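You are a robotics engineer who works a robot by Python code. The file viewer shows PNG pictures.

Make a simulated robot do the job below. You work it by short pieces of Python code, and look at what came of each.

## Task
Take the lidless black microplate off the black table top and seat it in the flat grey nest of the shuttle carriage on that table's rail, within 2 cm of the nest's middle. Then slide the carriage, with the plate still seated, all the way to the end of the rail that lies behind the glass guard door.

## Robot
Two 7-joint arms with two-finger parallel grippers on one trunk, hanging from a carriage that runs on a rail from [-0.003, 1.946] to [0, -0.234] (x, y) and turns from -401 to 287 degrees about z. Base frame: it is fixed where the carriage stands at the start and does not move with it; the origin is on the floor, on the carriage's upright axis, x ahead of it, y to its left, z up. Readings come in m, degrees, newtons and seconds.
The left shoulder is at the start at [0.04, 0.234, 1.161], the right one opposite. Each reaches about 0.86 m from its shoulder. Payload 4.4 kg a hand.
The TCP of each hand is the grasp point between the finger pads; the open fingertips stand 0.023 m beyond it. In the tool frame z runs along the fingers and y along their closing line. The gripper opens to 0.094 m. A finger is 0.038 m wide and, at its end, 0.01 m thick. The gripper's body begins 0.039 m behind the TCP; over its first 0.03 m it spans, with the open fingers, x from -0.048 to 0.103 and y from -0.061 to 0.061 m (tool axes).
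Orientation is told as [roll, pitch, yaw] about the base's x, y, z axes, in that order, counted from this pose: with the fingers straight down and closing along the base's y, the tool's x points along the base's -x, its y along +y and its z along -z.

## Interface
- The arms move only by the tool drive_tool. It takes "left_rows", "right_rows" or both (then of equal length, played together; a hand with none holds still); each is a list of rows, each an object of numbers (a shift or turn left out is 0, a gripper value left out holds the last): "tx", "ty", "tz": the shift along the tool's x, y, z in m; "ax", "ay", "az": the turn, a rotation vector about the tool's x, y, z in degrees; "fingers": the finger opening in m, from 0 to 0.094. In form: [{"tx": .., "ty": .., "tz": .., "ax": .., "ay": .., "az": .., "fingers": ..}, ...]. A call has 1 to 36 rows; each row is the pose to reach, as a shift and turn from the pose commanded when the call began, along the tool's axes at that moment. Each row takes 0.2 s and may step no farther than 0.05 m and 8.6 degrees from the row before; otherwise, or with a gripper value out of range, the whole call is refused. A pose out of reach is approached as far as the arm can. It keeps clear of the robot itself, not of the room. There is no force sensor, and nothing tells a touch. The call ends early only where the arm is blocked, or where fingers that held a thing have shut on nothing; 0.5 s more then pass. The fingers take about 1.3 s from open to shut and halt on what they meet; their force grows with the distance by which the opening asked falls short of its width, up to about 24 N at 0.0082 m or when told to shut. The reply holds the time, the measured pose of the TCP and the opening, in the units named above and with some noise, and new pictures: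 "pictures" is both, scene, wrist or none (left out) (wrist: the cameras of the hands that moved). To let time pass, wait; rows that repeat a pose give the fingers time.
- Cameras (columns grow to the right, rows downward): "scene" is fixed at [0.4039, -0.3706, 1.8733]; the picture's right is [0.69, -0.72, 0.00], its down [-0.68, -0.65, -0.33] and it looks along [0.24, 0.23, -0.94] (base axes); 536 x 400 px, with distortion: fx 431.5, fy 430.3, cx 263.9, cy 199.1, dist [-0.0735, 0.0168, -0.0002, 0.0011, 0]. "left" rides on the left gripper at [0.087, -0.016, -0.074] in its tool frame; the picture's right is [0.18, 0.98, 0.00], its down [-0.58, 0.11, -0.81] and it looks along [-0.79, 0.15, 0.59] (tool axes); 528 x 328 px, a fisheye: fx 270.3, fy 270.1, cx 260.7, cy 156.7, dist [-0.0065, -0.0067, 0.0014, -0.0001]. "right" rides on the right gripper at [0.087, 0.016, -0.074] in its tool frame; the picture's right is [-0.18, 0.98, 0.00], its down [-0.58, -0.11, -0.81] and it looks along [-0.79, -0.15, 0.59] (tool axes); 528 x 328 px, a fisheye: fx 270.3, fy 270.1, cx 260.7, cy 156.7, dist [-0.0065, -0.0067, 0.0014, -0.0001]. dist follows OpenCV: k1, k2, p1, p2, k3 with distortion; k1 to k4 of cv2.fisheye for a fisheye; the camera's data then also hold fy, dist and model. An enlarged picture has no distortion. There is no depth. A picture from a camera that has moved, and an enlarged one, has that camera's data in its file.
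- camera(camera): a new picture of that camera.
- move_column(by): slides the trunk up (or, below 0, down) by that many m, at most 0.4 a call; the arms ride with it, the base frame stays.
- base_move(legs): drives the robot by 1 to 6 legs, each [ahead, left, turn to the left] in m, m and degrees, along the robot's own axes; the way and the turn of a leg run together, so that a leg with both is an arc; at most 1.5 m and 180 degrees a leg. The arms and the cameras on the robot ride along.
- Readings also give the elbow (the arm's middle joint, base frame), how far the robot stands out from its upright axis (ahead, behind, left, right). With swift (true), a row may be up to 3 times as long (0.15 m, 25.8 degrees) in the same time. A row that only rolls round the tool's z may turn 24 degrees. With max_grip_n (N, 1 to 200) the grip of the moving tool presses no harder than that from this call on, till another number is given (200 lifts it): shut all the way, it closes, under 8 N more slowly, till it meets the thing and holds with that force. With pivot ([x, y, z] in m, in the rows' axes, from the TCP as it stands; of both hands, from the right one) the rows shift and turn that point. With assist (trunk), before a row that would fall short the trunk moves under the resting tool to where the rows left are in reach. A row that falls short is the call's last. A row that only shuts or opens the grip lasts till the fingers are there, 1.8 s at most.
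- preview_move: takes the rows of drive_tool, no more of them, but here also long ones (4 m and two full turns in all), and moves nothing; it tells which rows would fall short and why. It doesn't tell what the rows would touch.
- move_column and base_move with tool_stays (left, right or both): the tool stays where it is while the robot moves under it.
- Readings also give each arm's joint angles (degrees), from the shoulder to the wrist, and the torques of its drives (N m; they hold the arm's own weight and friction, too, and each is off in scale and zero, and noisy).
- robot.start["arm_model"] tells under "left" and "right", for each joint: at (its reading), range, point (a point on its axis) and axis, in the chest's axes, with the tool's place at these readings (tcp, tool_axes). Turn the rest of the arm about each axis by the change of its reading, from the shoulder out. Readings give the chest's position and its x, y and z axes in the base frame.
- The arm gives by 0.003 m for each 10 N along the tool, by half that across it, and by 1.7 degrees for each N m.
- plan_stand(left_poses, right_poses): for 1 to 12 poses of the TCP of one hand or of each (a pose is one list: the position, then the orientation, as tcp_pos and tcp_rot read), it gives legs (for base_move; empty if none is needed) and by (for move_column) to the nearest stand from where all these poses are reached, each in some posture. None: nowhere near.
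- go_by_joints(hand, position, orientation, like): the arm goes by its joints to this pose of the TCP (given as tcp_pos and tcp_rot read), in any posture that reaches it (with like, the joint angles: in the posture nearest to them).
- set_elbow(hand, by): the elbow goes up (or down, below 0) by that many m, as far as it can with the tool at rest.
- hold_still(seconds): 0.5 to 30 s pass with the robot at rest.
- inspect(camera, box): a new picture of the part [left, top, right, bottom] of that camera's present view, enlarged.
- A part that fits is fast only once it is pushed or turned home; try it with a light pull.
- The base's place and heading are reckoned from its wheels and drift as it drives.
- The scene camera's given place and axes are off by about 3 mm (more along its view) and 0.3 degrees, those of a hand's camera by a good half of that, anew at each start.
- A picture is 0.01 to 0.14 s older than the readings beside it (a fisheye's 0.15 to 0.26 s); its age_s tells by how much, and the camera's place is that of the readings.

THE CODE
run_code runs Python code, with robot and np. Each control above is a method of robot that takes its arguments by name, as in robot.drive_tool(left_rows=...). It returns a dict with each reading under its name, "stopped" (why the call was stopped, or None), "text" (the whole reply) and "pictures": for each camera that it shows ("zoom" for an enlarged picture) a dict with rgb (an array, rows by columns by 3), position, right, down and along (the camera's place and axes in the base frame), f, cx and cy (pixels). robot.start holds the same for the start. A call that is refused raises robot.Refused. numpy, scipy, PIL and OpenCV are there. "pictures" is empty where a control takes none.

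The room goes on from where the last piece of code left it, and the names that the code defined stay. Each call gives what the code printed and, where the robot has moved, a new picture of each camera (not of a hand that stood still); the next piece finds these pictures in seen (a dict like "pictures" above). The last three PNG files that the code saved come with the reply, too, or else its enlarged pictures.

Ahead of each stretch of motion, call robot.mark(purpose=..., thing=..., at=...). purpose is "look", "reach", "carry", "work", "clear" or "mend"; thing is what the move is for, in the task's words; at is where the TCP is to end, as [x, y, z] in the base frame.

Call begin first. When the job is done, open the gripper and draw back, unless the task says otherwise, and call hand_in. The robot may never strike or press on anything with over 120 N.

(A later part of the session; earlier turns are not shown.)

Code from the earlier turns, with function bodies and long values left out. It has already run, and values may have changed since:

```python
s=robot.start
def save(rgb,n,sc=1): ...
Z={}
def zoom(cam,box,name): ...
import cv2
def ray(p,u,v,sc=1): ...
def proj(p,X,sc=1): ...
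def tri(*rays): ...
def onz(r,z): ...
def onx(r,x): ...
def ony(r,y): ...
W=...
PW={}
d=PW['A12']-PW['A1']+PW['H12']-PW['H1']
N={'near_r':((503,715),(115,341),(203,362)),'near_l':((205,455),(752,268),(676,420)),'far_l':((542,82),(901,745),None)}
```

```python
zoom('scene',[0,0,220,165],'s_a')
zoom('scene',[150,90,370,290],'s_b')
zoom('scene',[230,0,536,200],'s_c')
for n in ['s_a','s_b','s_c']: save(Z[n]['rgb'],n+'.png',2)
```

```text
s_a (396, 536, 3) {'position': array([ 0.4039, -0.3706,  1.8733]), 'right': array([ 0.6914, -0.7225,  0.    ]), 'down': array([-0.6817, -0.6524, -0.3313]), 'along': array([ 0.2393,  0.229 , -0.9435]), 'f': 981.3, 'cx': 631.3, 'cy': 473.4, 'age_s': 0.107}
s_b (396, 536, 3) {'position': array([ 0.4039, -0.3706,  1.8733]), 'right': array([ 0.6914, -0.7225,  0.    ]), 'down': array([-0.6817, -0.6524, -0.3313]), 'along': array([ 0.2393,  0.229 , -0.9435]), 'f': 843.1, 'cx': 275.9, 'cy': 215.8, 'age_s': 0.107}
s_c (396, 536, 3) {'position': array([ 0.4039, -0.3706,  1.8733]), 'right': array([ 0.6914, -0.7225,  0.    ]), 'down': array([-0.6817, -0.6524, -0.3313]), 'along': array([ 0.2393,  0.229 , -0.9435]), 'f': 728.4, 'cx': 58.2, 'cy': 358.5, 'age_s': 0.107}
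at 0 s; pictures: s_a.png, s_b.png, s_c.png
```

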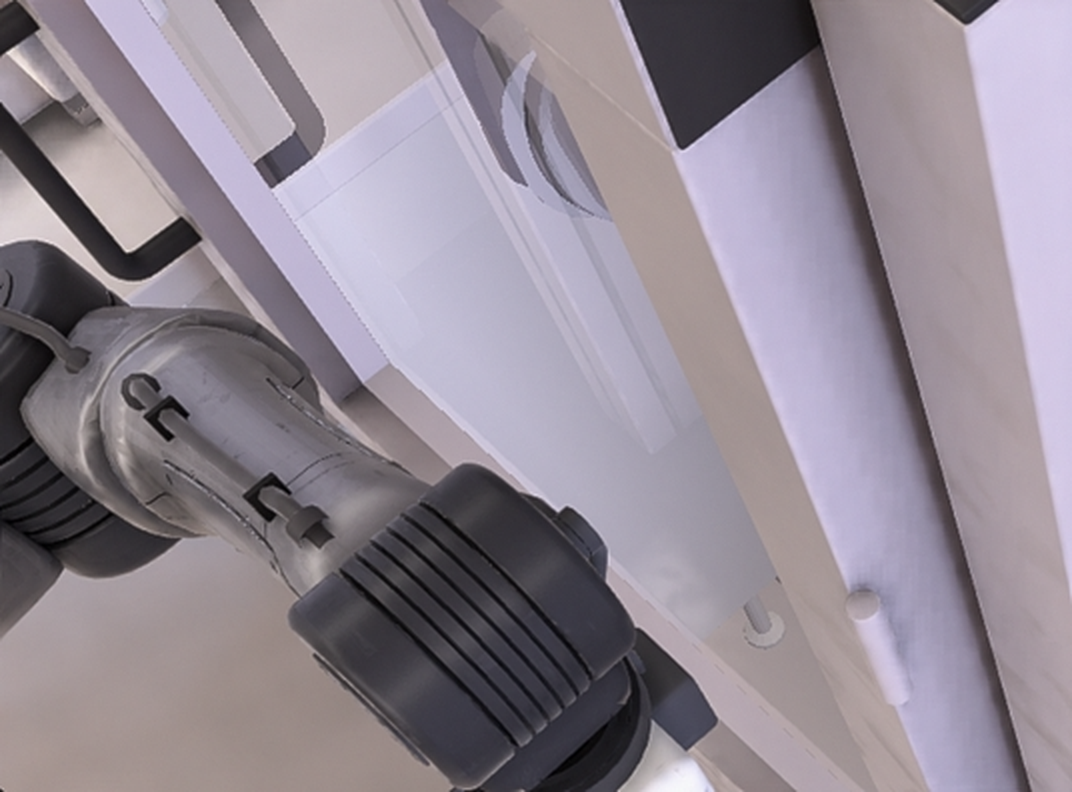

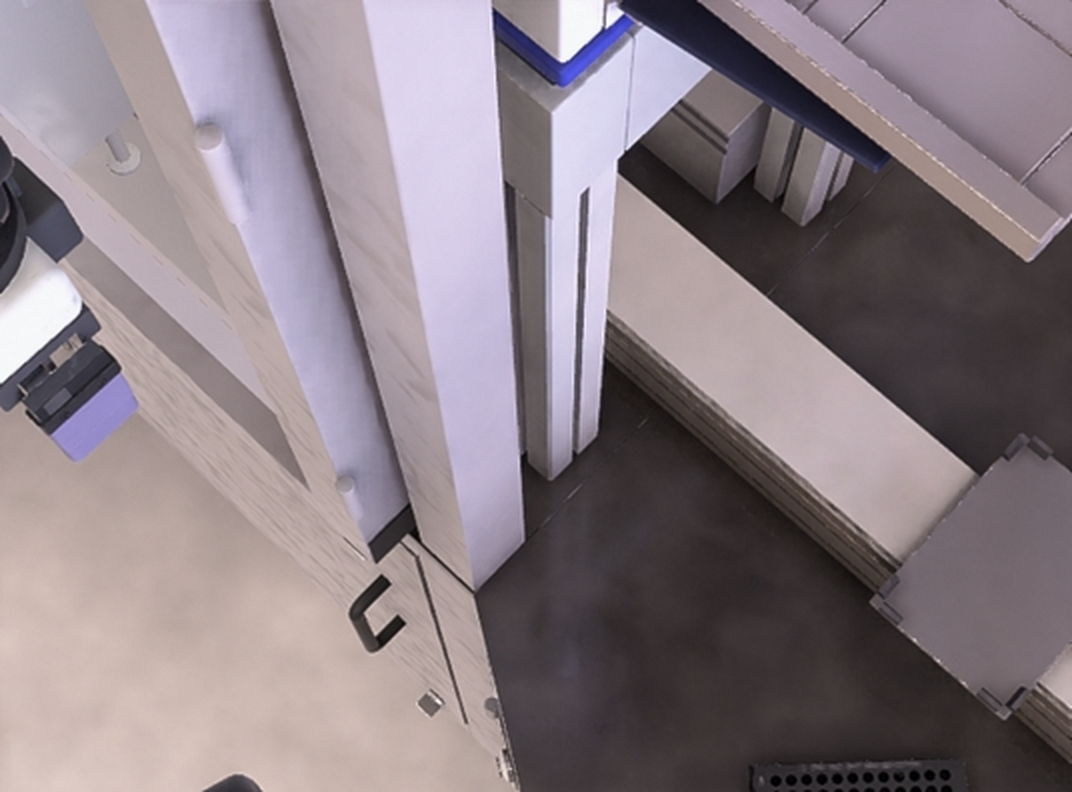

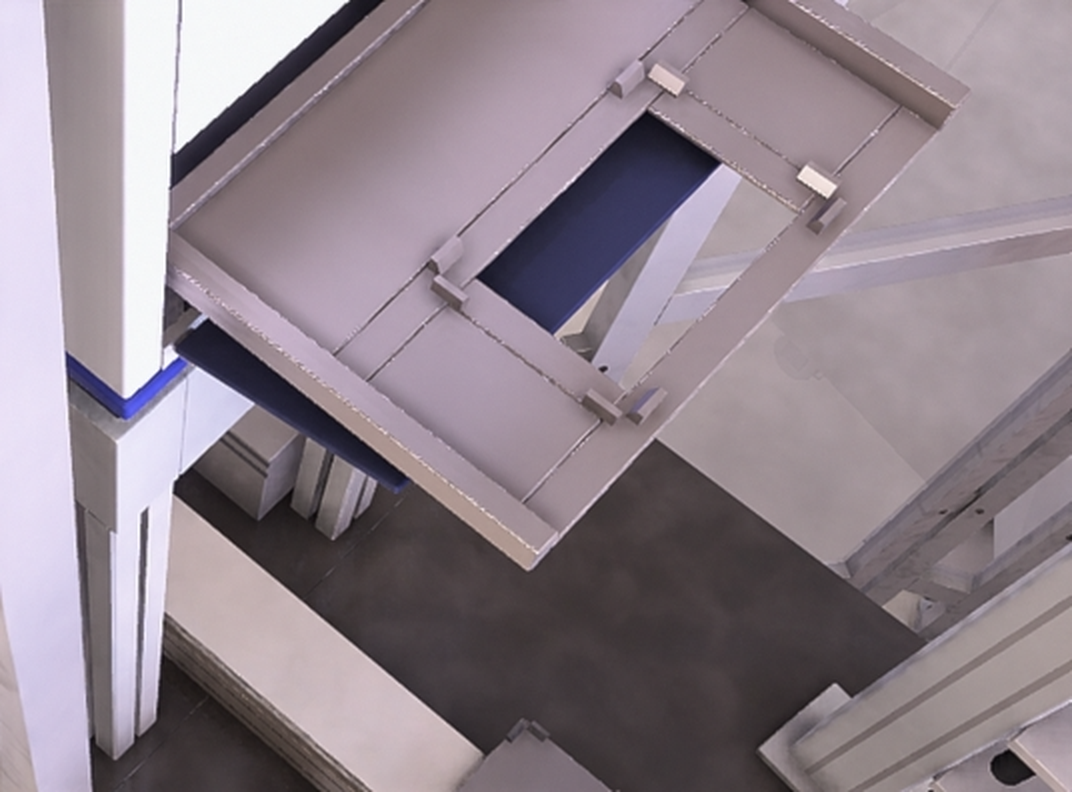

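```python
S0=s['pictures']['scene'];R0=s['pictures']['right'];L0=s['pictures']['left']
zt=0.864
print('post base',[onz(ray(Z['s_b'],*q,2),zt) for q in [(476,592),(525,540),(416,535)]])
print('leg base',[onz(ray(Z['s_b'],*q,2),zt) for q in [(551,480),(598,436),(525,455)]])
print('leg2 base',[onz(ray(Z['s_b'],*q,2),zt) for q in [(805,226),(755,190),(845,183)]])
print('beam',[onz(ray(Z['s_b'],*q,2),zt) for q in [(716,204)]])
print('table edge',[onz(ray(S0,*q,2.5),zt) for q in [(612,600),(707,999),(1057,298),(1240,437)]])
for z in [0.925,0.93,0.935]:
    print(z,'rail s',[onz(ray(Z['s_nest'],*q,2),z) for q in [(0,133),(272,368),(238,0),(445,175)]])
    print(z,'rail r',[onz(ray(Z['r_nest'],*q,2),z) for q in [(0,425),(1055,308),(0,678),(1055,571)]])
    print(z,'rail l',[onz(ray(Z['l_mid'],*q,2),z) for q in [(162,604),(797,680),(139,700),(812,772)]])
    print(z,'rail end r',[onz(ray(Z['r_door'],*q,2),z) for q in [(916,475),(967,516)]])
    print(z,'rail end l',[onz(ray(Z['l_end'],*q,2),z) for q in [(513,538),(553,605),(335,573)]])
print('leg3 l',[onz(ray(Z['l_end'],*q,2),zt) for q in [(333,362),(405,370),(283,420)]])
print('leg3 r',[onz(ray(Z['r_door'],*q,2),zt) for q in [(842,322),(925,312),(783,370)]])
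print('leg4 l',[onz(ray(Z['l_end'],*q,2),zt) for q in [(615,622),(667,625),(582,645)]])
print('door inner corner', tri(ray(Z['l_mid'],247,143,2),ray(Z['r_door'],251,319,2),ray(Z['s_b'],307,488,2)))
print('door outer corner', tri(ray(Z['l_mid'],124,54,2),ray(Z['r_door'],145,291,2),ray(Z['s_b'],375,562,2)))
print('door far inner corner', tri(ray(Z['l_end'],815,278,2),ray(Z['s_a'],338,404,2)))
print('rail other end',onz(ray(R0,68,455,2.5),0.93),onz(ray(R0,85,413,2.5),zt))
```

```text
post base [array([ 0.5523, -0.1637,  0.864 ]), array([ 0.5969, -0.1625,  0.864 ]), array([ 0.5524, -0.1113,  0.864 ])]
leg base [array([ 0.6363, -0.1471,  0.864 ]), array([ 0.678 , -0.1484,  0.864 ]), array([ 0.6369, -0.1238,  0.864 ])]
leg2 base [array([ 0.8803, -0.1465,  0.864 ]), array([ 0.8774, -0.1049,  0.864 ]), array([ 0.9229, -0.145 ,  0.864 ])]
beam [array([ 0.8516, -0.0931,  0.864 ])]
table edge [array([ 0.5528, -0.1636,  0.864 ]), array([ 0.3554, -0.4723,  0.864 ]), array([ 1.1195, -0.2749,  0.864 ]), array([ 1.122, -0.511,  0.864])]
0.925 rail s [array([ 0.7261, -0.2476,  0.925 ]), array([ 0.7265, -0.3418,  0.925 ]), array([ 0.7993, -0.2692,  0.925 ]), array([ 0.7992, -0.3411,  0.925 ])]
0.925 rail r [array([ 0.7283, -0.4805,  0.925 ]), array([ 0.7283, -0.308 ,  0.925 ]), array([ 0.804 , -0.5085,  0.925 ]), array([ 0.8037, -0.3177,  0.925 ])]
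0.925 rail l [array([ 0.7269, -0.1079,  0.925 ]), array([0.7241, 0.1957, 0.925 ]), array([ 0.7998, -0.1245,  0.925 ]), array([0.7965, 0.2356, 0.925 ])]
0.925 rail end r [array([0.7294, 0.4273, 0.925 ]), array([0.7878, 0.5112, 0.925 ])]
0.925 rail end l [array([0.6809, 0.4581, 0.925 ]), array([0.7292, 0.53  , 0.925 ]), array([0.7254, 0.3852, 0.925 ])]
0.93 rail s [array([ 0.7244, -0.2483,  0.93  ]), array([ 0.7248, -0.342 ,  0.93  ]), array([ 0.7972, -0.2697,  0.93  ]), array([ 0.7971, -0.3412,  0.93  ])]
0.93 rail r [array([ 0.7216, -0.4774,  0.93  ]), array([ 0.7216, -0.3074,  0.93  ]), array([ 0.7962, -0.5049,  0.93  ]), array([ 0.7959, -0.3169,  0.93  ])]
0.93 rail l [array([ 0.7214, -0.1065,  0.93  ]), array([0.7186, 0.1925, 0.93  ]), array([ 0.7933, -0.1229,  0.93  ]), array([0.79  , 0.2318, 0.93  ])]
0.93 rail end r [array([0.7227, 0.4173, 0.93  ]), array([0.7802, 0.5   , 0.93  ])]
0.93 rail end l [array([0.6761, 0.451 , 0.93  ]), array([0.7237, 0.5218, 0.93  ]), array([0.7199, 0.3792, 0.93  ])]
0.935 rail s [array([ 0.7227, -0.2489,  0.935 ]), array([ 0.7231, -0.3421,  0.935 ]), array([ 0.7951, -0.2702,  0.935 ]), array([ 0.795 , -0.3414,  0.935 ])]
0.935 rail r [array([ 0.7149, -0.4743,  0.935 ]), array([ 0.7149, -0.3068,  0.935 ]), array([ 0.7884, -0.5014,  0.935 ]), array([ 0.788 , -0.3161,  0.935 ])]
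0.935 rail l [array([ 0.716 , -0.1052,  0.935 ]), array([0.7132, 0.1893, 0.935 ]), array([ 0.7867, -0.1213,  0.935 ]), array([0.7836, 0.228 , 0.935 ])]
0.935 rail end r [array([0.716 , 0.4074, 0.935 ]), array([0.7726, 0.4888, 0.935 ])]
0.935 rail end l [array([0.6713, 0.4439, 0.935 ]), array([0.7182, 0.5136, 0.935 ]), array([0.7145, 0.3732, 0.935 ])]
leg3 l [array([0.6341, 0.3408, 0.864 ]), array([0.632 , 0.3809, 0.864 ]), array([0.6751, 0.3406, 0.864 ])]
leg3 r [array([0.6346, 0.3497, 0.864 ]), array([0.636 , 0.3956, 0.864 ]), array([0.6713, 0.3463, 0.864 ])]
leg4 l [array([0.8057, 0.69  , 0.864 ]), array([0.8021, 0.7295, 0.864 ]), array([0.835 , 0.6924, 0.864 ])]
door inner corner (array([ 0.5183, -0.0653,  0.9259]), array([0.0024, 0.0033, 0.0047]))
door outer corner (array([ 0.5197, -0.1113,  0.88  ]), array([0.0017, 0.0021, 0.0021]))
door far inner corner (array([0.5234, 0.4746, 0.9085]), array([0.0053, 0.0053]))
rail other end [ 0.7164 -1.198   0.93  ] [ 0.7079 -1.1845  0.864 ]
at 0 s; pictures: none, as the robot has not moved
```

```python
zoom('left',[420,110,490,180],'l_end2')
zoom('left',[450,60,528,200],'l_end3')
zoom('right',[470,80,528,170],'r_end')
for n in ['l_end2','l_end3','r_end']: save(Z[n]['rgb'],n+'.png',2)
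```

```text
l_end2 (528, 528, 3) {'position': array([ 0.362 , -0.0182,  1.2594]), 'right': array([-0.1839,  0.9829, -0.    ]), 'down': array([0.5814, 0.1088, 0.8063]), 'along': array([ 0.7926,  0.1483, -0.5914]), 'f': 1062.1, 'cx': -713.5, 'cy': 328.0, 'age_s': 0.17}
l_end3 (528, 528, 3) {'position': array([ 0.362 , -0.0182,  1.2594]), 'right': array([-0.1839,  0.9829, -0.    ]), 'down': array([0.5814, 0.1088, 0.8063]), 'along': array([ 0.7926,  0.1483, -0.5914]), 'f': 603.5, 'cx': -508.0, 'cy': 372.5, 'age_s': 0.17}
r_end (528, 528, 3) {'position': array([ 0.2638, -0.2638,  1.2708]), 'right': array([0.1838, 0.9829, 0.0007]), 'down': array([ 0.5802, -0.1091,  0.8072]), 'along': array([ 0.7935, -0.1479, -0.5904]), 'f': 801.3, 'cx': -792.6, 'cy': 422.1, 'age_s': 0.206}
at 0 s; pictures: l_end2.png, l_end3.png, r_end.png
```

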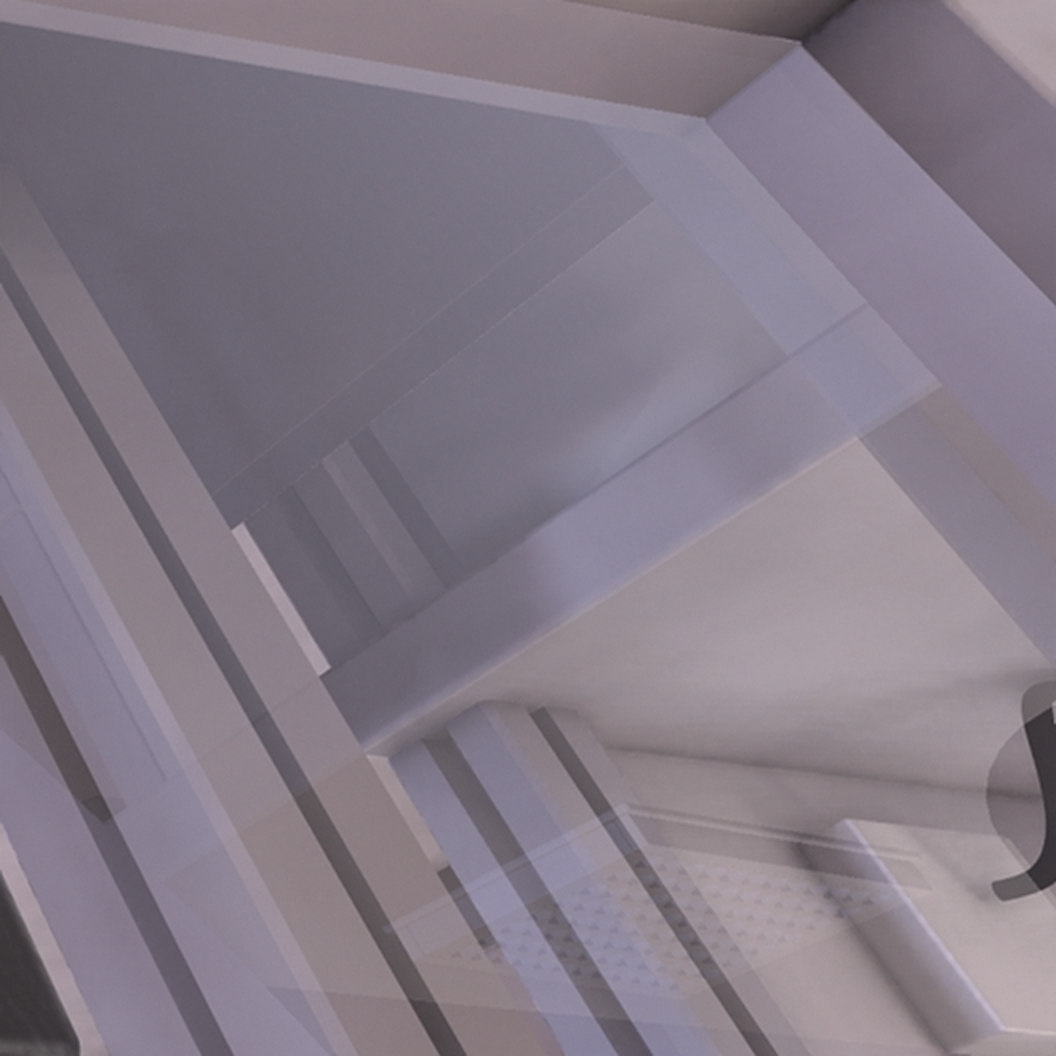

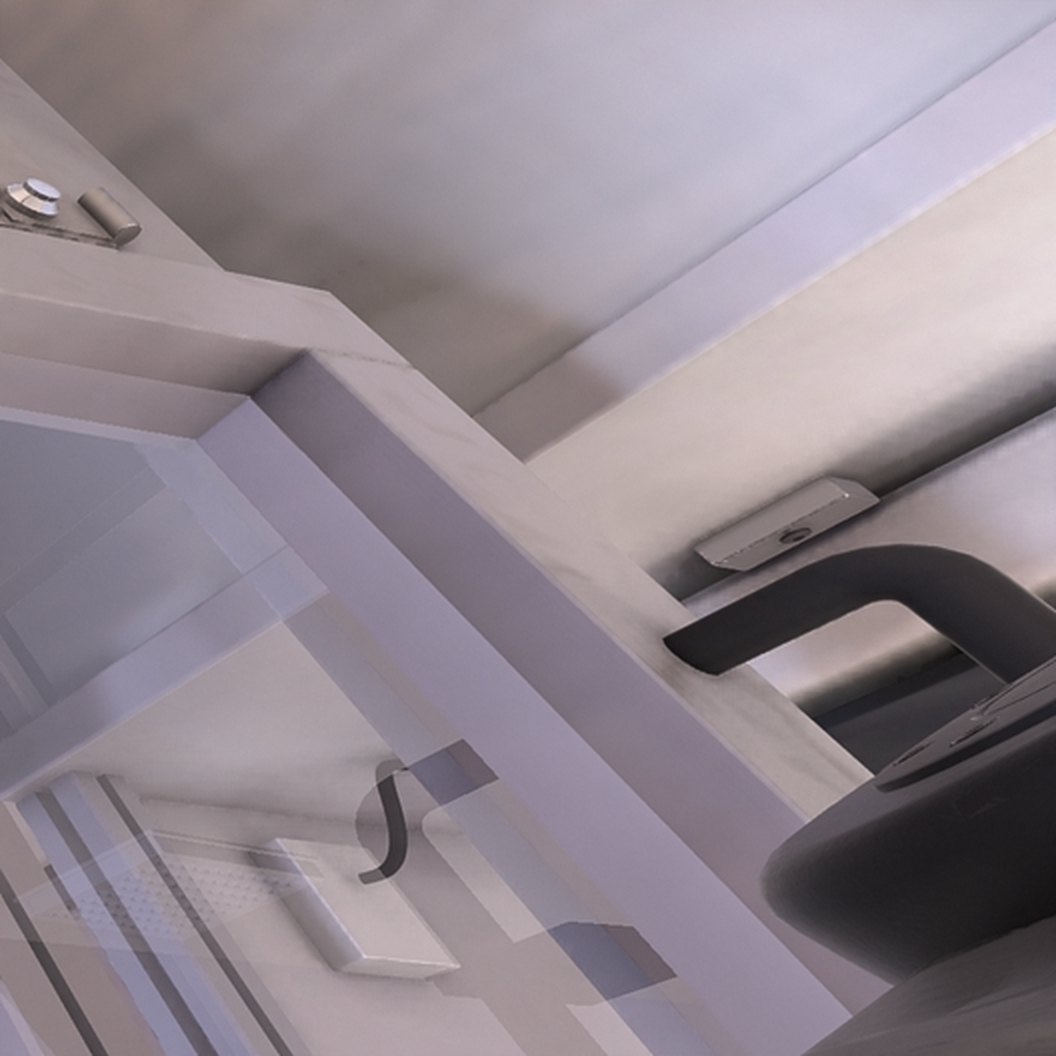

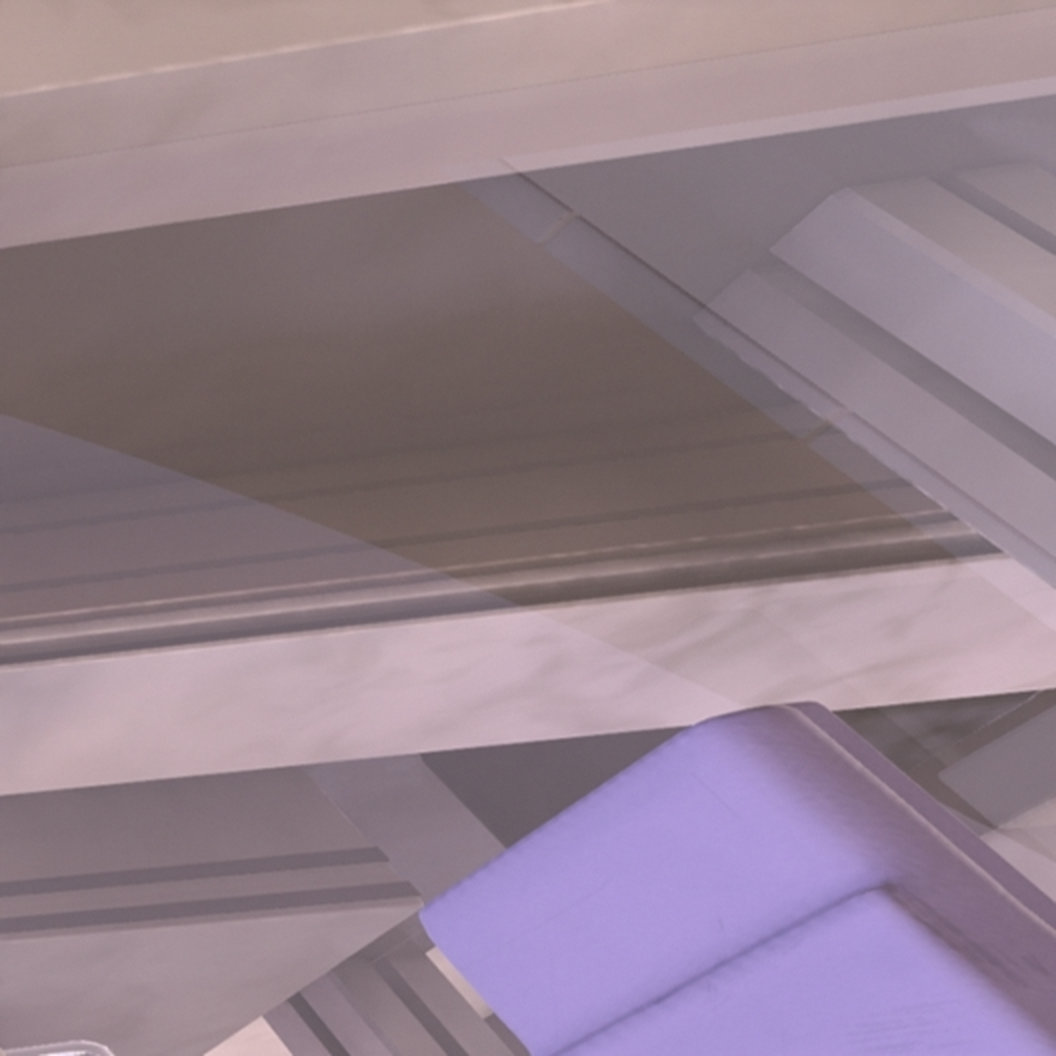

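```python
zoom('scene',[0,0,100,90],'s_handle')
zoom('left',[400,180,528,328],'l_up')
zoom('right',[420,170,528,328],'r_up')
for n in ['s_handle','l_up','r_up']: save(Z[n]['rgb'],n+'.png',2)
```

```text
s_handle (396, 536, 3) {'position': array([ 0.4039, -0.3706,  1.8733]), 'right': array([ 0.6914, -0.7225,  0.    ]), 'down': array([-0.6817, -0.6524, -0.3313]), 'along': array([ 0.2393,  0.229 , -0.9435]), 'f': 1759.0, 'cx': 1169.4, 'cy': 848.7, 'age_s': 0.107}
l_up (528, 528, 3) {'position': array([ 0.362 , -0.0182,  1.2594]), 'right': array([-0.1839,  0.9829, -0.    ]), 'down': array([0.5814, 0.1088, 0.8063]), 'along': array([ 0.7926,  0.1483, -0.5914]), 'f': 257.7, 'cx': -24.8, 'cy': -24.8, 'age_s': 0.17}
r_up (528, 528, 3) {'position': array([ 0.2638, -0.2638,  1.2708]), 'right': array([0.1838, 0.9829, 0.0007]), 'down': array([ 0.5802, -0.1091,  0.8072]), 'along': array([ 0.7935, -0.1479, -0.5904]), 'f': 252.8, 'cx': -14.4, 'cy': -14.4, 'age_s': 0.206}
at 0 s; pictures: s_handle.png, l_up.png, r_up.png
```

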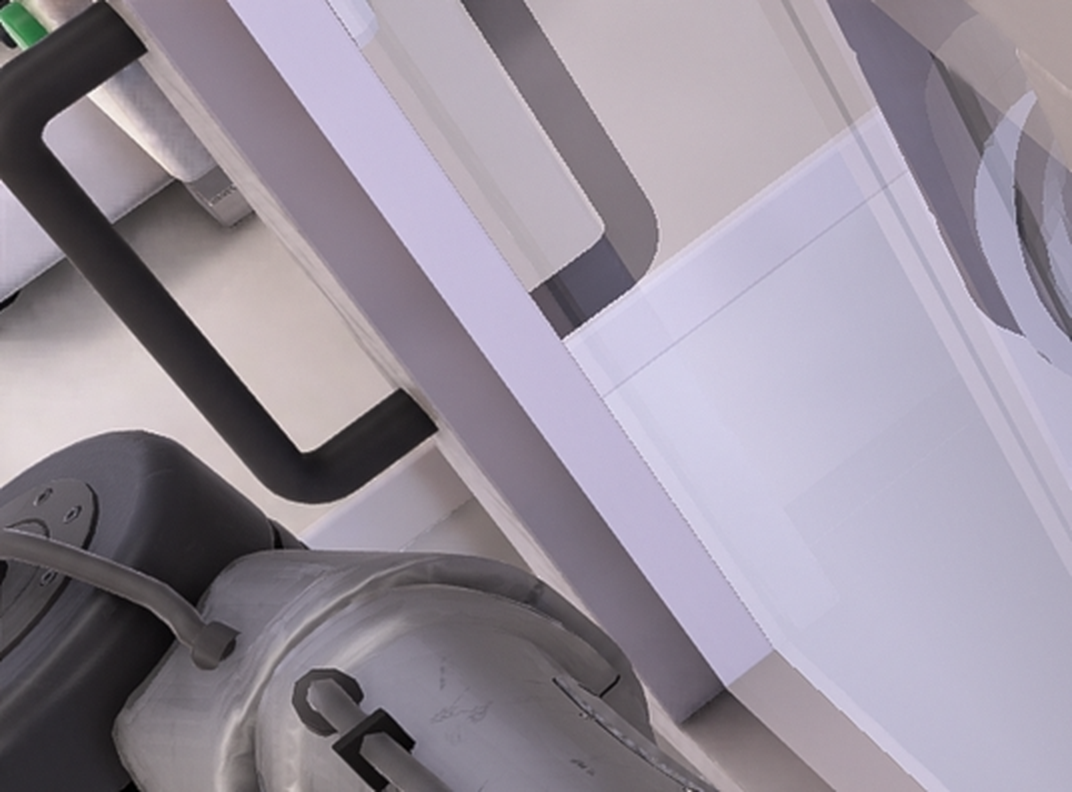

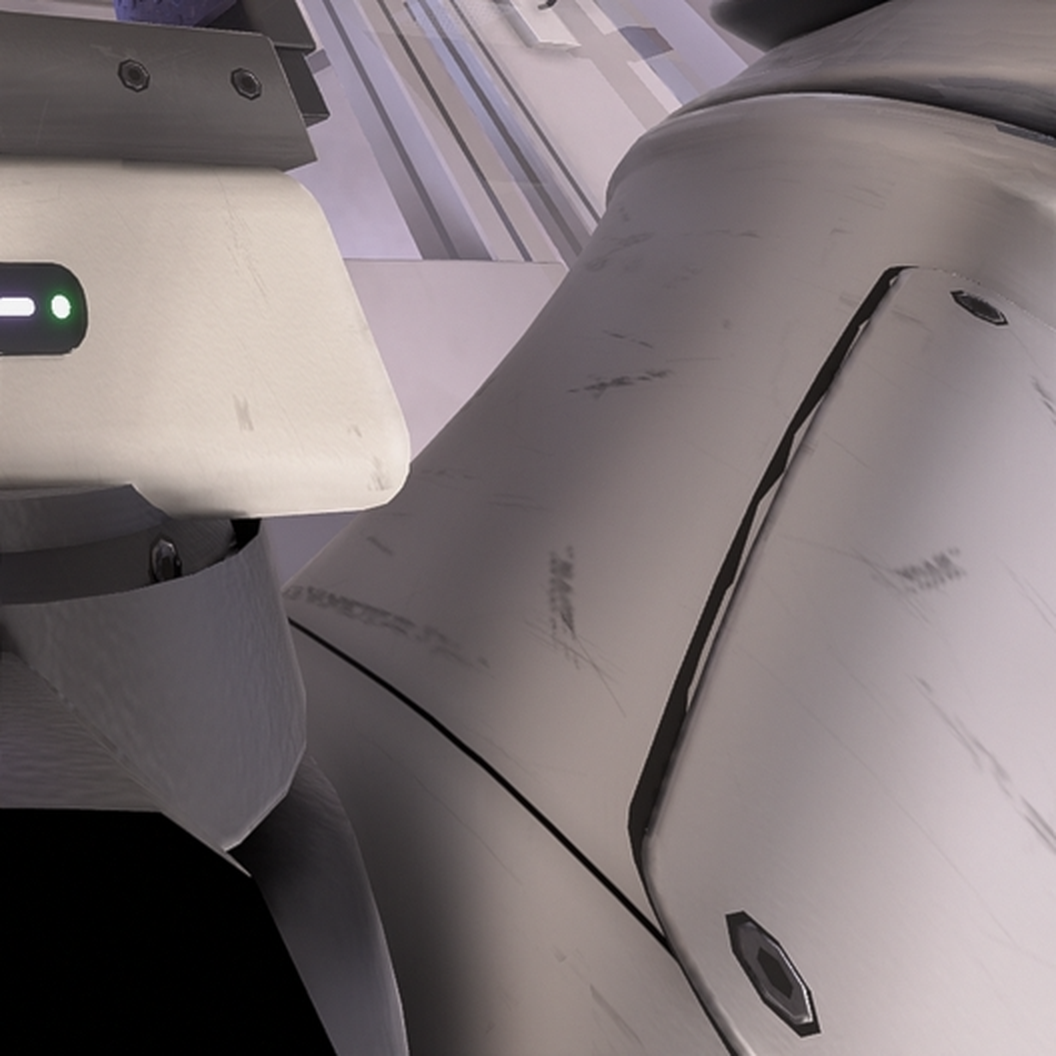

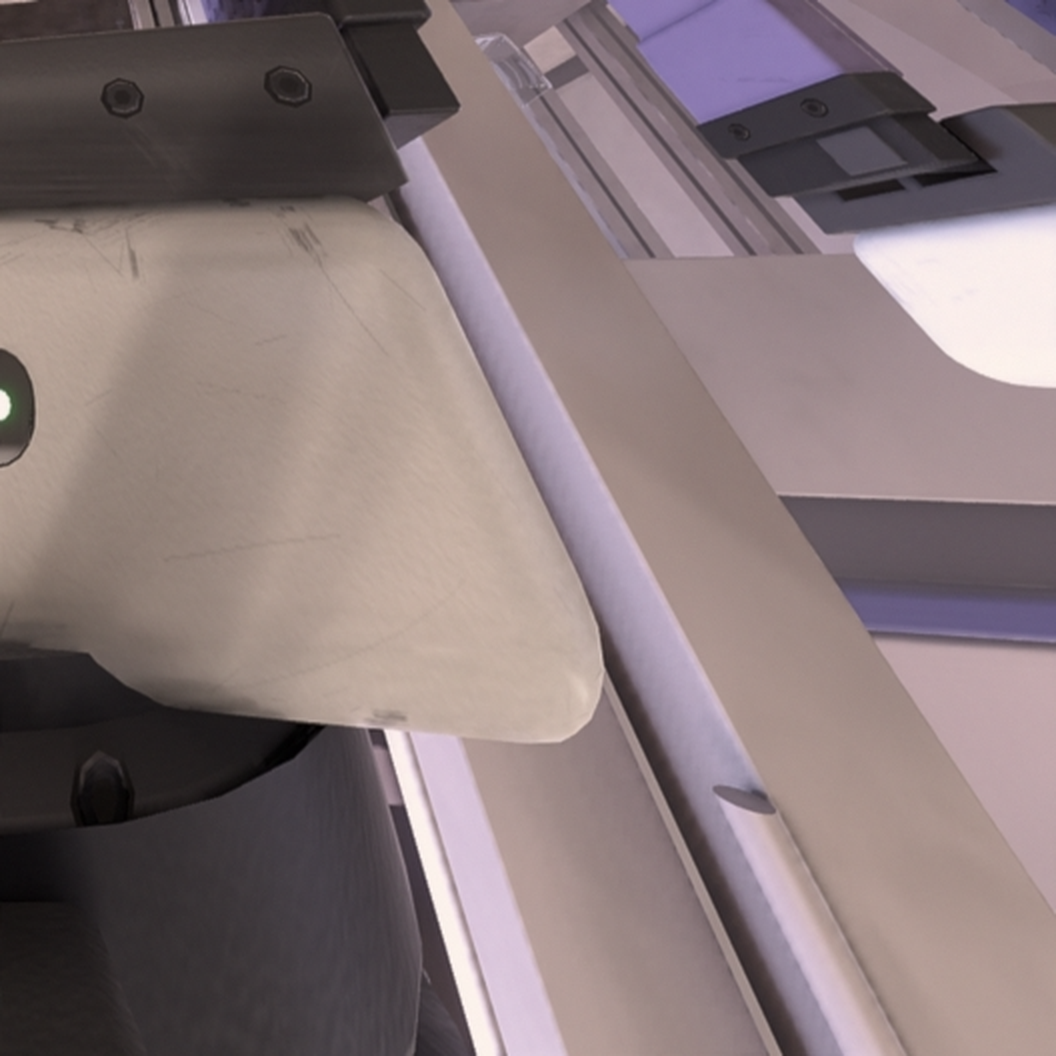

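```python
print('stand',[ony(ray(Z['s_b'],*q,2),-0.148) for q in [(551,218),(552,110),(565,85),(620,157),(712,68)]])
print('stand from r',[onx(ray(Z['r_up'],*q,2),0.634) for q in [(628,260),(850,253),(780,494),(870,632)]])
print('stand from l',[onx(ray(Z['l_up'],*q,2),0.634) for q in [(345,259),(565,263)]])
print('tray root',[ony(ray(Z['s_c'],*q,2),-0.148) for q in [(172,228),(172,262),(178,345)]])
for z in [1.3,1.33,1.36,1.4]:
    P=[onz(ray(Z['s_c'],*q,2),z) for q in [(455,283),(657,92),(630,400),(455,265),(540,555),(968,92),(172,228)]]
    print(z,P)
for z in [1.26,1.28,1.3]:
    print('flap',[onz(ray(Z['s_c'],*q,2),z) for q in [(178,348),(400,492),(720,165)]])
print('door top',onx(ray(Z['s_a'],680,150,2),0.52),ony(ray(Z['s_a'],680,150,2),-0.111),ony(ray(Z['s_a'],820,43,2),-0.111))
print('post top',ony(ray(Z['s_a'],966,25,2),-0.163))
print('hinge',ony(ray(Z['s_b'],208,137,2),-0.113),ony(ray(Z['s_b'],345,483,2),-0.113), tri(ray(Z['s_b'],345,483,2),ray(Z['l_plate'],946,1043,2)))
print('handle low root',tri(ray(Z['s_handle'],420,410,2),ray(Z['l_end3'],690,657,2)))
print('handle low corner',tri(ray(Z['s_handle'],308,478,2),ray(Z['l_end3'],915,572,2)))
print('handle up',[ony(ray(Z['s_handle'],*q,2),0.5) for q in [(128,22),(18,125),(308,478),(420,410),(630,245)]])
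print('door far outer',onx(ray(Z['l_end3'],330,291,2),0.52),onx(ray(Z['l_end3'],307,350,2),0.52))
print('table far edge',[onz(ray(Z['l_end2'],*q,2),zt) for q in [(215,492),(620,168),(245,520),(652,200)]])
print('post right',[onz(ray(S0,*q,2.5),zt) for q in [(1128,522),(1185,473),(1200,595),(1272,712),(1325,658)]])
print('frame right',[onz(ray(R0,*q,2.5),zt) for q in [(190,120),(190,165),(183,40),(183,5)]])
```

```text
stand [array([ 0.6357, -0.148 ,  1.231 ]), array([ 0.6363, -0.148 ,  1.3194]), array([ 0.6433, -0.148 ,  1.3288]), array([ 0.6787, -0.148 ,  1.2272]), array([ 0.7377, -0.148 ,  1.2294])]
stand from r [array([0.634 , 0.0257, 1.2357]), array([0.634 , 0.1227, 1.2347]), array([0.634 , 0.0239, 1.3245]), array([0.634 , 0.0232, 1.3625])]
stand from l [array([0.634 , 0.2444, 1.2296]), array([0.634 , 0.3889, 1.2291])]
tray root [array([ 0.6654, -0.148 ,  1.4332]), array([ 0.6665, -0.148 ,  1.4124]), array([ 0.6734, -0.148 ,  1.3503])]
1.3 [array([ 0.8132, -0.1969,  1.3   ]), array([ 0.968, -0.198,  1.3  ]), array([ 0.8193, -0.2938,  1.3   ]), array([ 0.821 , -0.1906,  1.3   ]), array([ 0.7303, -0.3125,  1.3   ]), array([ 1.0736, -0.3083,  1.3   ]), array([ 0.7446, -0.0806,  1.3   ])]
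1.33 [array([ 0.7918, -0.206 ,  1.33  ]), array([ 0.9384, -0.207 ,  1.33  ]), array([ 0.7976, -0.2978,  1.33  ]), array([ 0.7991, -0.2   ,  1.33  ]), array([ 0.7132, -0.3155,  1.33  ]), array([ 1.0385, -0.3116,  1.33  ]), array([ 0.7267, -0.0958,  1.33  ])]
1.36 [array([ 0.7704, -0.2151,  1.36  ]), array([ 0.9089, -0.216 ,  1.36  ]), array([ 0.7759, -0.3018,  1.36  ]), array([ 0.7773, -0.2094,  1.36  ]), array([ 0.6961, -0.3185,  1.36  ]), array([ 1.0035, -0.3149,  1.36  ]), array([ 0.7089, -0.111 ,  1.36  ])]
1.4 [array([ 0.7418, -0.2272,  1.4   ]), array([ 0.8696, -0.2281,  1.4   ]), array([ 0.7469, -0.3072,  1.4   ]), array([ 0.7482, -0.222 ,  1.4   ]), array([ 0.6734, -0.3226,  1.4   ]), array([ 0.9568, -0.3192,  1.4   ]), array([ 0.6852, -0.1312,  1.4   ])]
flap [array([ 0.7187, -0.1107,  1.26  ]), array([ 0.7333, -0.2403,  1.26  ]), array([ 0.9919, -0.2376,  1.26  ])]
flap [array([ 0.7085, -0.1192,  1.28  ]), array([ 0.7225, -0.2445,  1.28  ]), array([ 0.9727, -0.242 ,  1.28  ])]
flap [array([ 0.6982, -0.1277,  1.3   ]), array([ 0.7118, -0.2488,  1.3   ]), array([ 0.9535, -0.2463,  1.3   ])]
door top [ 0.52   -0.1059  1.5711] [ 0.5178 -0.111   1.577 ] [ 0.5528 -0.111   1.5769]
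post top [ 0.5504 -0.163   1.6197]
hinge [ 0.518  -0.113   1.4084] [ 0.5194 -0.113   1.0494] (array([ 0.5179, -0.1152,  1.0537]), array([0.0012, 0.0012]))
handle low root (array([0.5211, 0.4951, 1.0437]), array([0.0055, 0.0055]))
handle low corner (array([0.4835, 0.4967, 1.0473]), array([0.0038, 0.0038]))
handle up [array([0.5173, 0.5   , 1.1851]), array([0.4806, 0.5   , 1.1791]), array([0.4802, 0.5   , 1.0464]), array([0.5167, 0.5   , 1.0429]), array([0.5934, 0.5   , 1.0466])]
door far outer [0.52   0.4974 0.8758] [0.52   0.451  0.9219]
table far edge [array([0.7281, 0.5257, 0.864 ]), array([0.6072, 0.5265, 0.864 ]), array([0.7373, 0.5441, 0.864 ]), array([0.6142, 0.5437, 0.864 ])]
post right [array([ 0.9638, -0.4793,  0.864 ]), array([ 1.0481, -0.4915,  0.864 ]), array([ 0.9519, -0.5759,  0.864 ]), array([ 0.9051, -0.6932,  0.864 ]), array([ 0.9854, -0.703 ,  0.864 ])]
frame right [array([ 0.3952, -0.6502,  0.864 ]), array([ 0.4323, -0.6781,  0.864 ]), array([ 0.3327, -0.6149,  0.864 ]), array([ 0.3082, -0.5994,  0.864 ])]
at 0 s; pictures: none, as the robot has not moved
```

```python
zoom('right',[0,0,110,130],'r_frame')
zoom('right',[0,120,110,260],'r_left2')
zoom('scene',[0,230,280,400],'s_arm')
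for n in ['r_frame','r_left2','s_arm']: save(Z[n]['rgb'],n+'.png',2)
```

```text
r_frame (528, 528, 3) {'position': array([ 0.2638, -0.2638,  1.2708]), 'right': array([0.1838, 0.9829, 0.0007]), 'down': array([ 0.5802, -0.1091,  0.8072]), 'along': array([ 0.7935, -0.1479, -0.5904]), 'f': 259.7, 'cx': 556.8, 'cy': 556.8, 'age_s': 0.206}
r_left2 (528, 528, 3) {'position': array([ 0.2638, -0.2638,  1.2708]), 'right': array([0.1838, 0.9829, 0.0007]), 'down': array([ 0.5802, -0.1091,  0.8072]), 'along': array([ 0.7935, -0.1479, -0.5904]), 'f': 529.0, 'cx': 860.9, 'cy': 148.8, 'age_s': 0.206}
s_arm (396, 536, 3) {'position': array([ 0.4039, -0.3706,  1.8733]), 'right': array([ 0.6914, -0.7225,  0.    ]), 'down': array([-0.6817, -0.6524, -0.3313]), 'along': array([ 0.2393,  0.229 , -0.9435]), 'f': 791.8, 'cx': 506.1, 'cy': 5.7, 'age_s': 0.107}
at 0 s; pictures: r_frame.png, r_left2.png, s_arm.png
```

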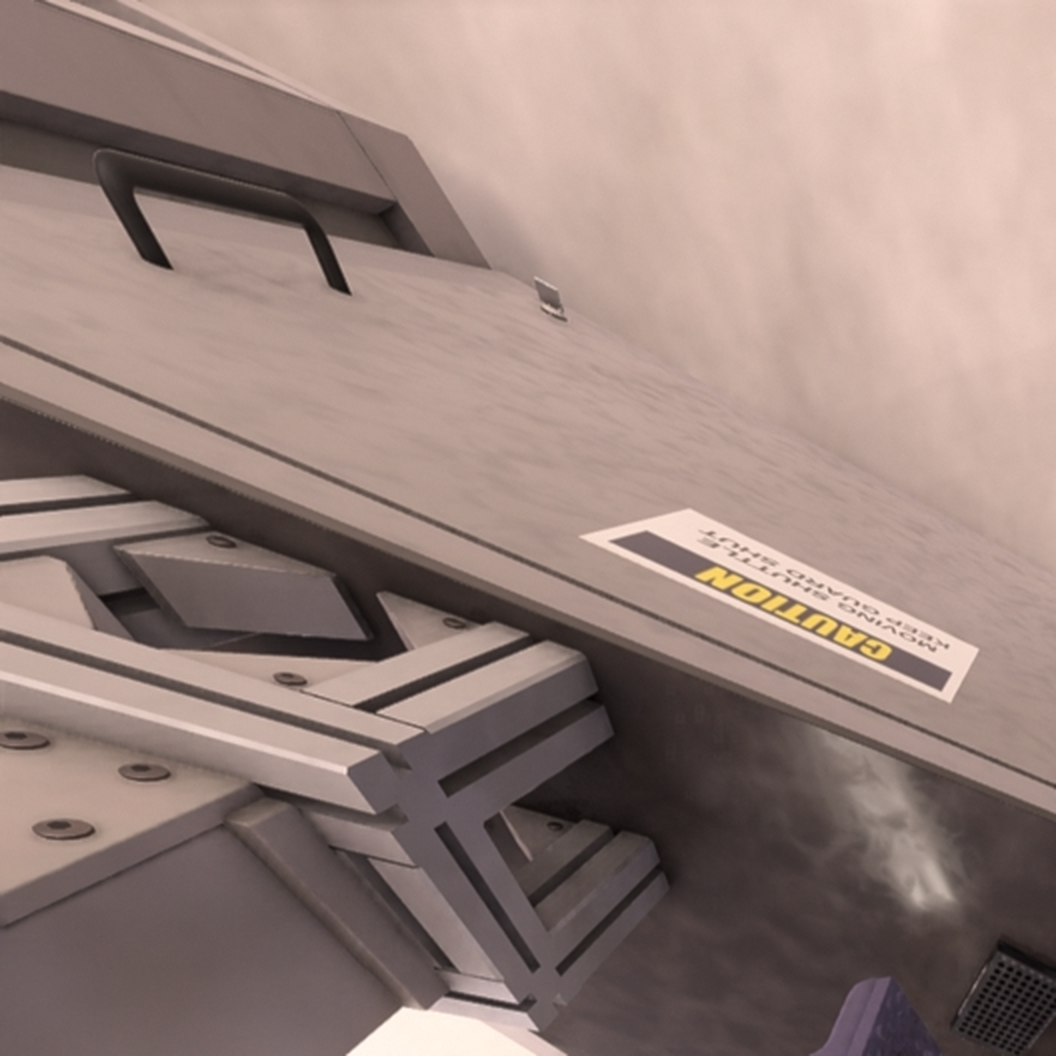

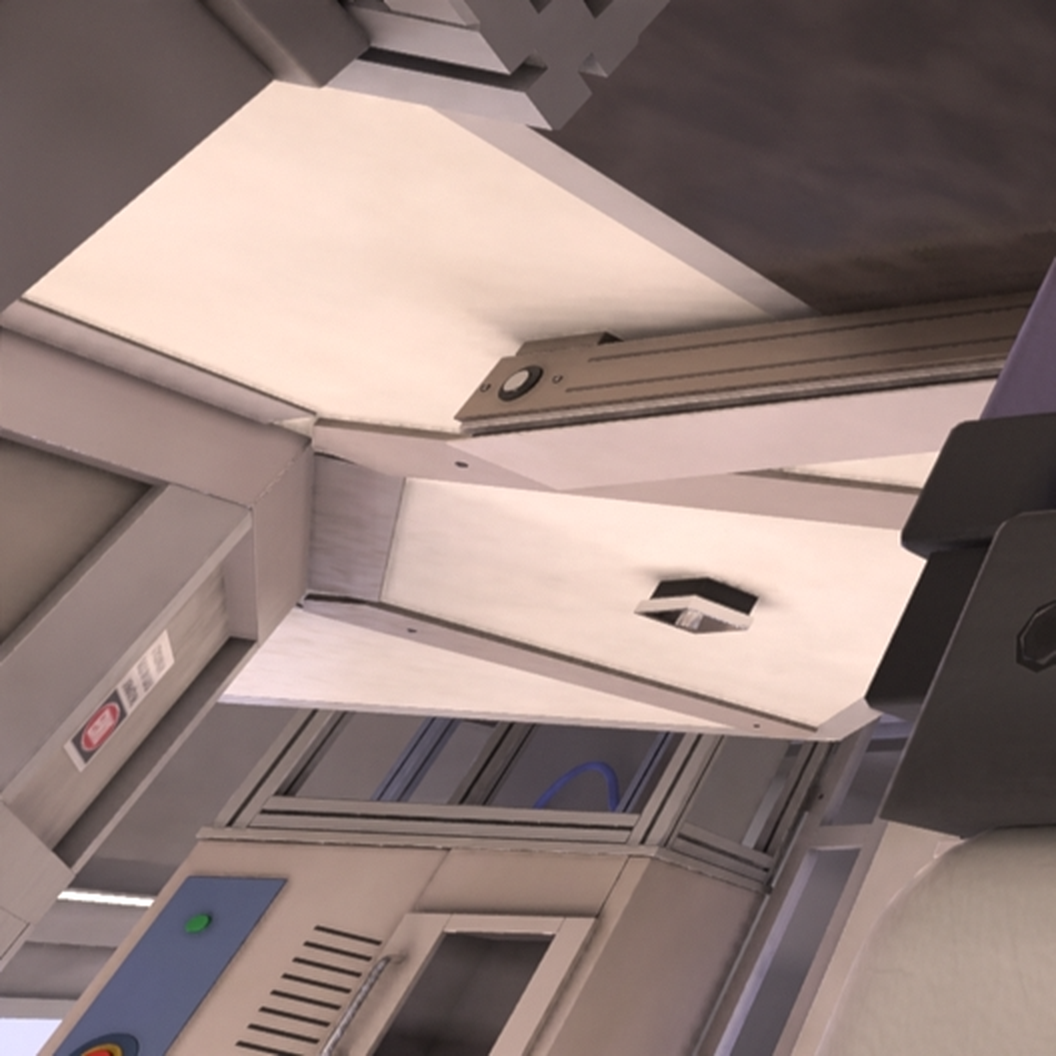

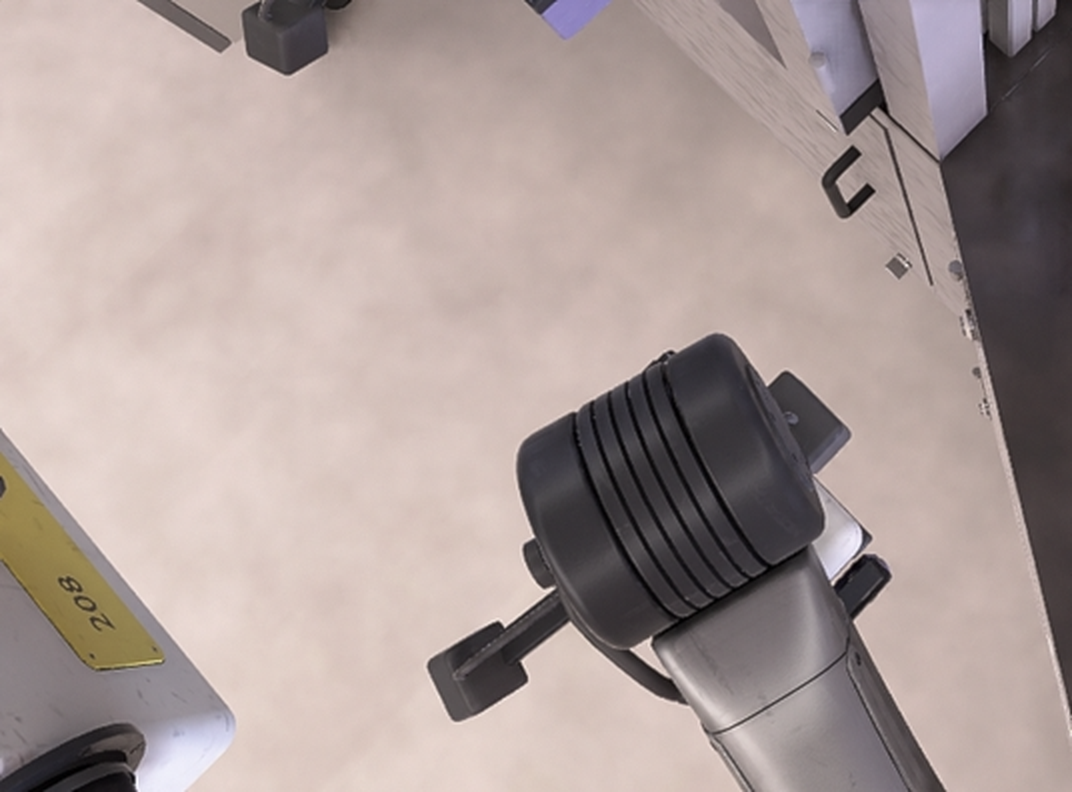

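```python
from scipy.spatial.transform import Rotation as Rot, Slerp
from scipy.optimize import least_squares, minimize
AM=s['arm_model']
RB=np.diag([-1.,1,-1])
def rpy2R(r): return Rot.from_euler('xyz',r,degrees=True).as_matrix()@RB
def R2rpy(R): return Rot.from_matrix(R@RB).as_euler('xyz',degrees=True)
def Rz(a): a=np.radians(a);return np.array([[np.cos(a),-np.sin(a),0],[np.sin(a),np.cos(a),0],[0,0,1]])
def rod(ax,a):
    K=np.array([[0,-ax[2],ax[1]],[ax[2],0,-ax[0]],[-ax[1],ax[0],0]]);return np.eye(3)+np.sin(a)*K+(1-np.cos(a))*K@K
MM={h:dict(at=np.array(AM[h]['at']),pt=np.array(AM[h]['point']),ax=np.array([np.array(a)/np.linalg.norm(a) for a in AM[h]['axis']]),rg=np.array(AM[h]['range']),tcp=np.array(AM[h]['tcp']),T=np.array(AM[h]['tool_axes']).T) for h in AM}
def fk(h,q,base=(0,0,1.161)):
    m=MM[h];R=Rz(base[1]);t=np.array([0,base[0],base[2]]);P=[];A=[]
    for i in range(7):
        P.append(R@m['pt'][i]+t);A.append(R@m['ax'][i])
        Ri=rod(m['ax'][i],np.radians(q[i]-m['at'][i]))
        t=t+R@(m['pt'][i]-Ri@m['pt'][i]);R=R@Ri
    return R@m['tcp']+t,R@m['T'],np.array(P),np.array(A)
BOX={'post':([0.55,-0.164,0.86],[0.6,-0.11,1.62]),'door':([0.515,-0.12,0.87],[0.555,0.52,1.58]),
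'leg1':([0.634,-0.149,0.86],[0.679,-0.103,1.33]),'leg2':([0.877,-0.149,0.86],[0.924,-0.103,1.33]),
'leg3':([0.633,0.34,0.86],[0.678,0.39,1.33]),'leg4':([0.877,0.34,0.86],[0.924,0.39,1.33]),
'top':([0.633,-0.149,1.227],[0.96,0.39,1.7]),'tray':([0.66,-0.325,1.39],[0.96,-0.148,1.44]),'flap':([0.67,-0.265,1.335],[0.95,-0.148,1.36]),
'rail':([0.72,-1.2,0.86],[0.80,0.42,0.929]),'table':([0.55,-1.2,0.0],[1.12,0.54,0.865]),'beam':([0.85,-0.095,0.86],[0.91,0.33,0.93]),
'hin':([0.555,0.485,1.03],[0.605,0.51,1.2]),'hout':([0.47,0.485,1.03],[0.52,0.51,1.2]),
'dev':([0.05,-1.0,0.0],[0.47,-0.62,1.5]),'col':([0.95,-0.58,0.86],[1.05,-0.48,1.6])}
BL=np.array([b[0] for b in BOX.values()]);BH=np.array([b[1] for b in BOX.values()]);BN=list(BOX)
def sdf(P):
    d=np.maximum(BL[None]-P[:,None],P[:,None]-BH[None])
    return np.linalg.norm(np.maximum(d,0),axis=2)+np.minimum(d.max(2),0)
def spheres(h,q,base,w=0.0):
    p,R,P,A=fk(h,q,base);out=[];nm=[]
    sh,el,wr=P[1],P[3],P[5]
    for t in np.linspace(0,1,8): out.append([*(sh+(el-sh)*t),0.055]);nm.append('upper')
    out.append([*el,0.075]);nm.append('elbow')
    for t in np.linspace(0,1,22): out.append([*(el+(wr-el)*t),0.058 if t<0.35 else 0.045]);nm.append('fore')
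    out.append([*wr,0.058]);nm.append('wrist')
    for z in(-0.13,-0.1): out.append([*(p+R@[0,0,z]),0.05]);nm.append('flange')
    for x in(-0.048,0.03):
        for y in(-0.058,0,0.058):
            for z in(-0.039,-0.07): out.append([*(p+R@[x,y,z]),0.0]);nm.append('body')
    out.append([*(p+R@[0.092,0.016 if h=='right' else -0.016,-0.08]),0.025]);nm.append('cam')
    return np.array(out),nm,p,R
def clear(h,q,base):
    S,nm,p,R=spheres(h,q,base);D=sdf(S[:,:3])-S[:,3:4]
    return D,nm,p,R
def worst(h,q,base,n=4):
    D,nm,p,R=clear(h,q,base);res={}
    for i in range(len(nm)):
        for j in range(len(BN)):
            k=(nm[i],BN[j]);res[k]=min(res.get(k,9),D[i,j])
    return [(k,round(float(v),3)) for k,v in sorted(res.items(),key=lambda a:a[1])[:n]]
def deepest(h,sgn,margin,seeds=12,xr=(0.70,0.82)):
    rg=MM[h]['rg'];best=[];rng=np.random.default_rng(0)
    sc=np.array([50]*7+[0.2,50,0.2])
    mg=np.array([0.004 if n=='rail' else margin for n in BN])
    def tip(x):
        p,R,_,_=fk(h,x[:7],x[7:]);return p+R[:,2]*0.023
    def con(u):
        x=u*sc;D,nm,p,R=clear(h,x[:7],x[7:]);t=p+R[:,2]*0.023
        return np.r_[(D-mg).min(0),t[0]-xr[0],xr[1]-t[0],t[2]-0.948,0.96-t[2]]*10
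    for k in range(seeds):
        hd=(55 if h=='right' else -115) if sgn>0 else (115 if h=='right' else -65)
        b0=[-0.23 if sgn>0 else 0.65,hd,1.12]
        tgt=np.array([0.79,0.0 if sgn>0 else 0.3,0.96]);wt=np.array([0.77,-0.15 if sgn>0 else 0.45,1.03])
        def r0(q):
            p,R,P,_=fk(h,q,b0);return np.r_[p-tgt,P[5]-wt]
        q0=least_squares(r0,rng.uniform(rg[:,0]+5,rg[:,1]-5),bounds=(rg[:,0]+4,rg[:,1]-4)).x
        bn=[(a+4,b-4) for a,b in rg]+[(-0.232,1.9),(-180,180),(0.87,1.6)]
        r=minimize(lambda u:-sgn*tip(u*sc)[1]*10,np.r_[q0,b0]/sc,constraints={'type':'ineq','fun':con},bounds=[(a/c,b/c) for (a,b),c in zip(bn,sc)],method='SLSQP',options=dict(maxiter=120))
        if con(r.x).min()>-0.01: best.append((r.fun,r.x*sc))
    best.sort(key=lambda a:a[0])
    for f,x in best[:2]:
        p,R,P,_=fk(h,x[:7],x[7:]);print(h,sgn,'tip',tip(x),'q',x.round(2),'sh',P[1],'el',P[3],'wr',P[5],'z',R[:,2],'x',R[:,0],worst(h,x[:7],x[7:]))
    return best
import time;t0=time.time()
b1=deepest('right',1,0.015,6)
b2=deepest('left',-1,0.015,6)
print(time.time()-t0)
```

```text
right 1 tip [0.7    2.7813 0.96  ] q [ 78.21  76.16  65.7   10.28   0.24  -5.48 167.29   1.9  131.85   0.96] sh [0.1478 2.0861 0.96  ] el [0.3816 2.3804 0.96  ] wr [0.585  2.6364 0.9599] z [0.6222 0.7829 0.0006] x [ 0.5202 -0.414   0.747 ] [(('upper', 'table'), 1.545), (('upper', 'door'), 1.554), (('upper', 'hout'), 1.555), (('upper', 'hin'), 1.574)]
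right 1 tip [0.8088 0.0976 0.96  ] q [ -62.     93.37   60.96   72.91  -16.64   33.45 -136.06   -0.23   71.29    0.99] sh [ 0.2348 -0.2693  0.9864] el [ 0.6036 -0.3407  0.9961] wr [ 0.8065 -0.0842  0.9939] z [ 0.0122  0.983  -0.183 ] x [-0.8762  0.0987  0.4718] [(('flange', 'rail'), 0.004), (('body', 'rail'), 0.006), (('wrist', 'rail'), 0.007), (('fore', 'leg1'), 0.015)]
left -1 tip [0.7985 0.1391 0.96  ] q [ 88.07  88.   -83.9   64.49 -28.52  32.7  -18.89   0.61 -84.29   0.97] sh [0.2372 0.5958 0.9726] el [0.6129 0.5889 0.9744] wr [0.799  0.3208 0.9947] z [-0.0028 -0.9824 -0.187 ] x [ 0.7228 -0.1312  0.6785] [(('flange', 'rail'), 0.004), (('body', 'rail'), 0.004), (('wrist', 'rail'), 0.008), (('fore', 'rail'), 0.013)]
left -1 tip [0.7988 0.1397 0.96  ] q [ -7.94  90.2   11.98  64.84 -28.28  32.61 -18.94   0.62 -85.84   0.97] sh [0.2367 0.5935 0.9707] el [0.6124 0.5893 0.9743] wr [0.7988 0.3214 0.9947] z [-0.0001 -0.9824 -0.187 ] x [ 0.7216 -0.1295  0.6801] [(('flange', 'rail'), 0.004), (('body', 'rail'), 0.004), (('wrist', 'rail'), 0.008), (('fore', 'rail'), 0.013)]
5.526240587234497
at 0 s; pictures: none, as the robot has not moved
```

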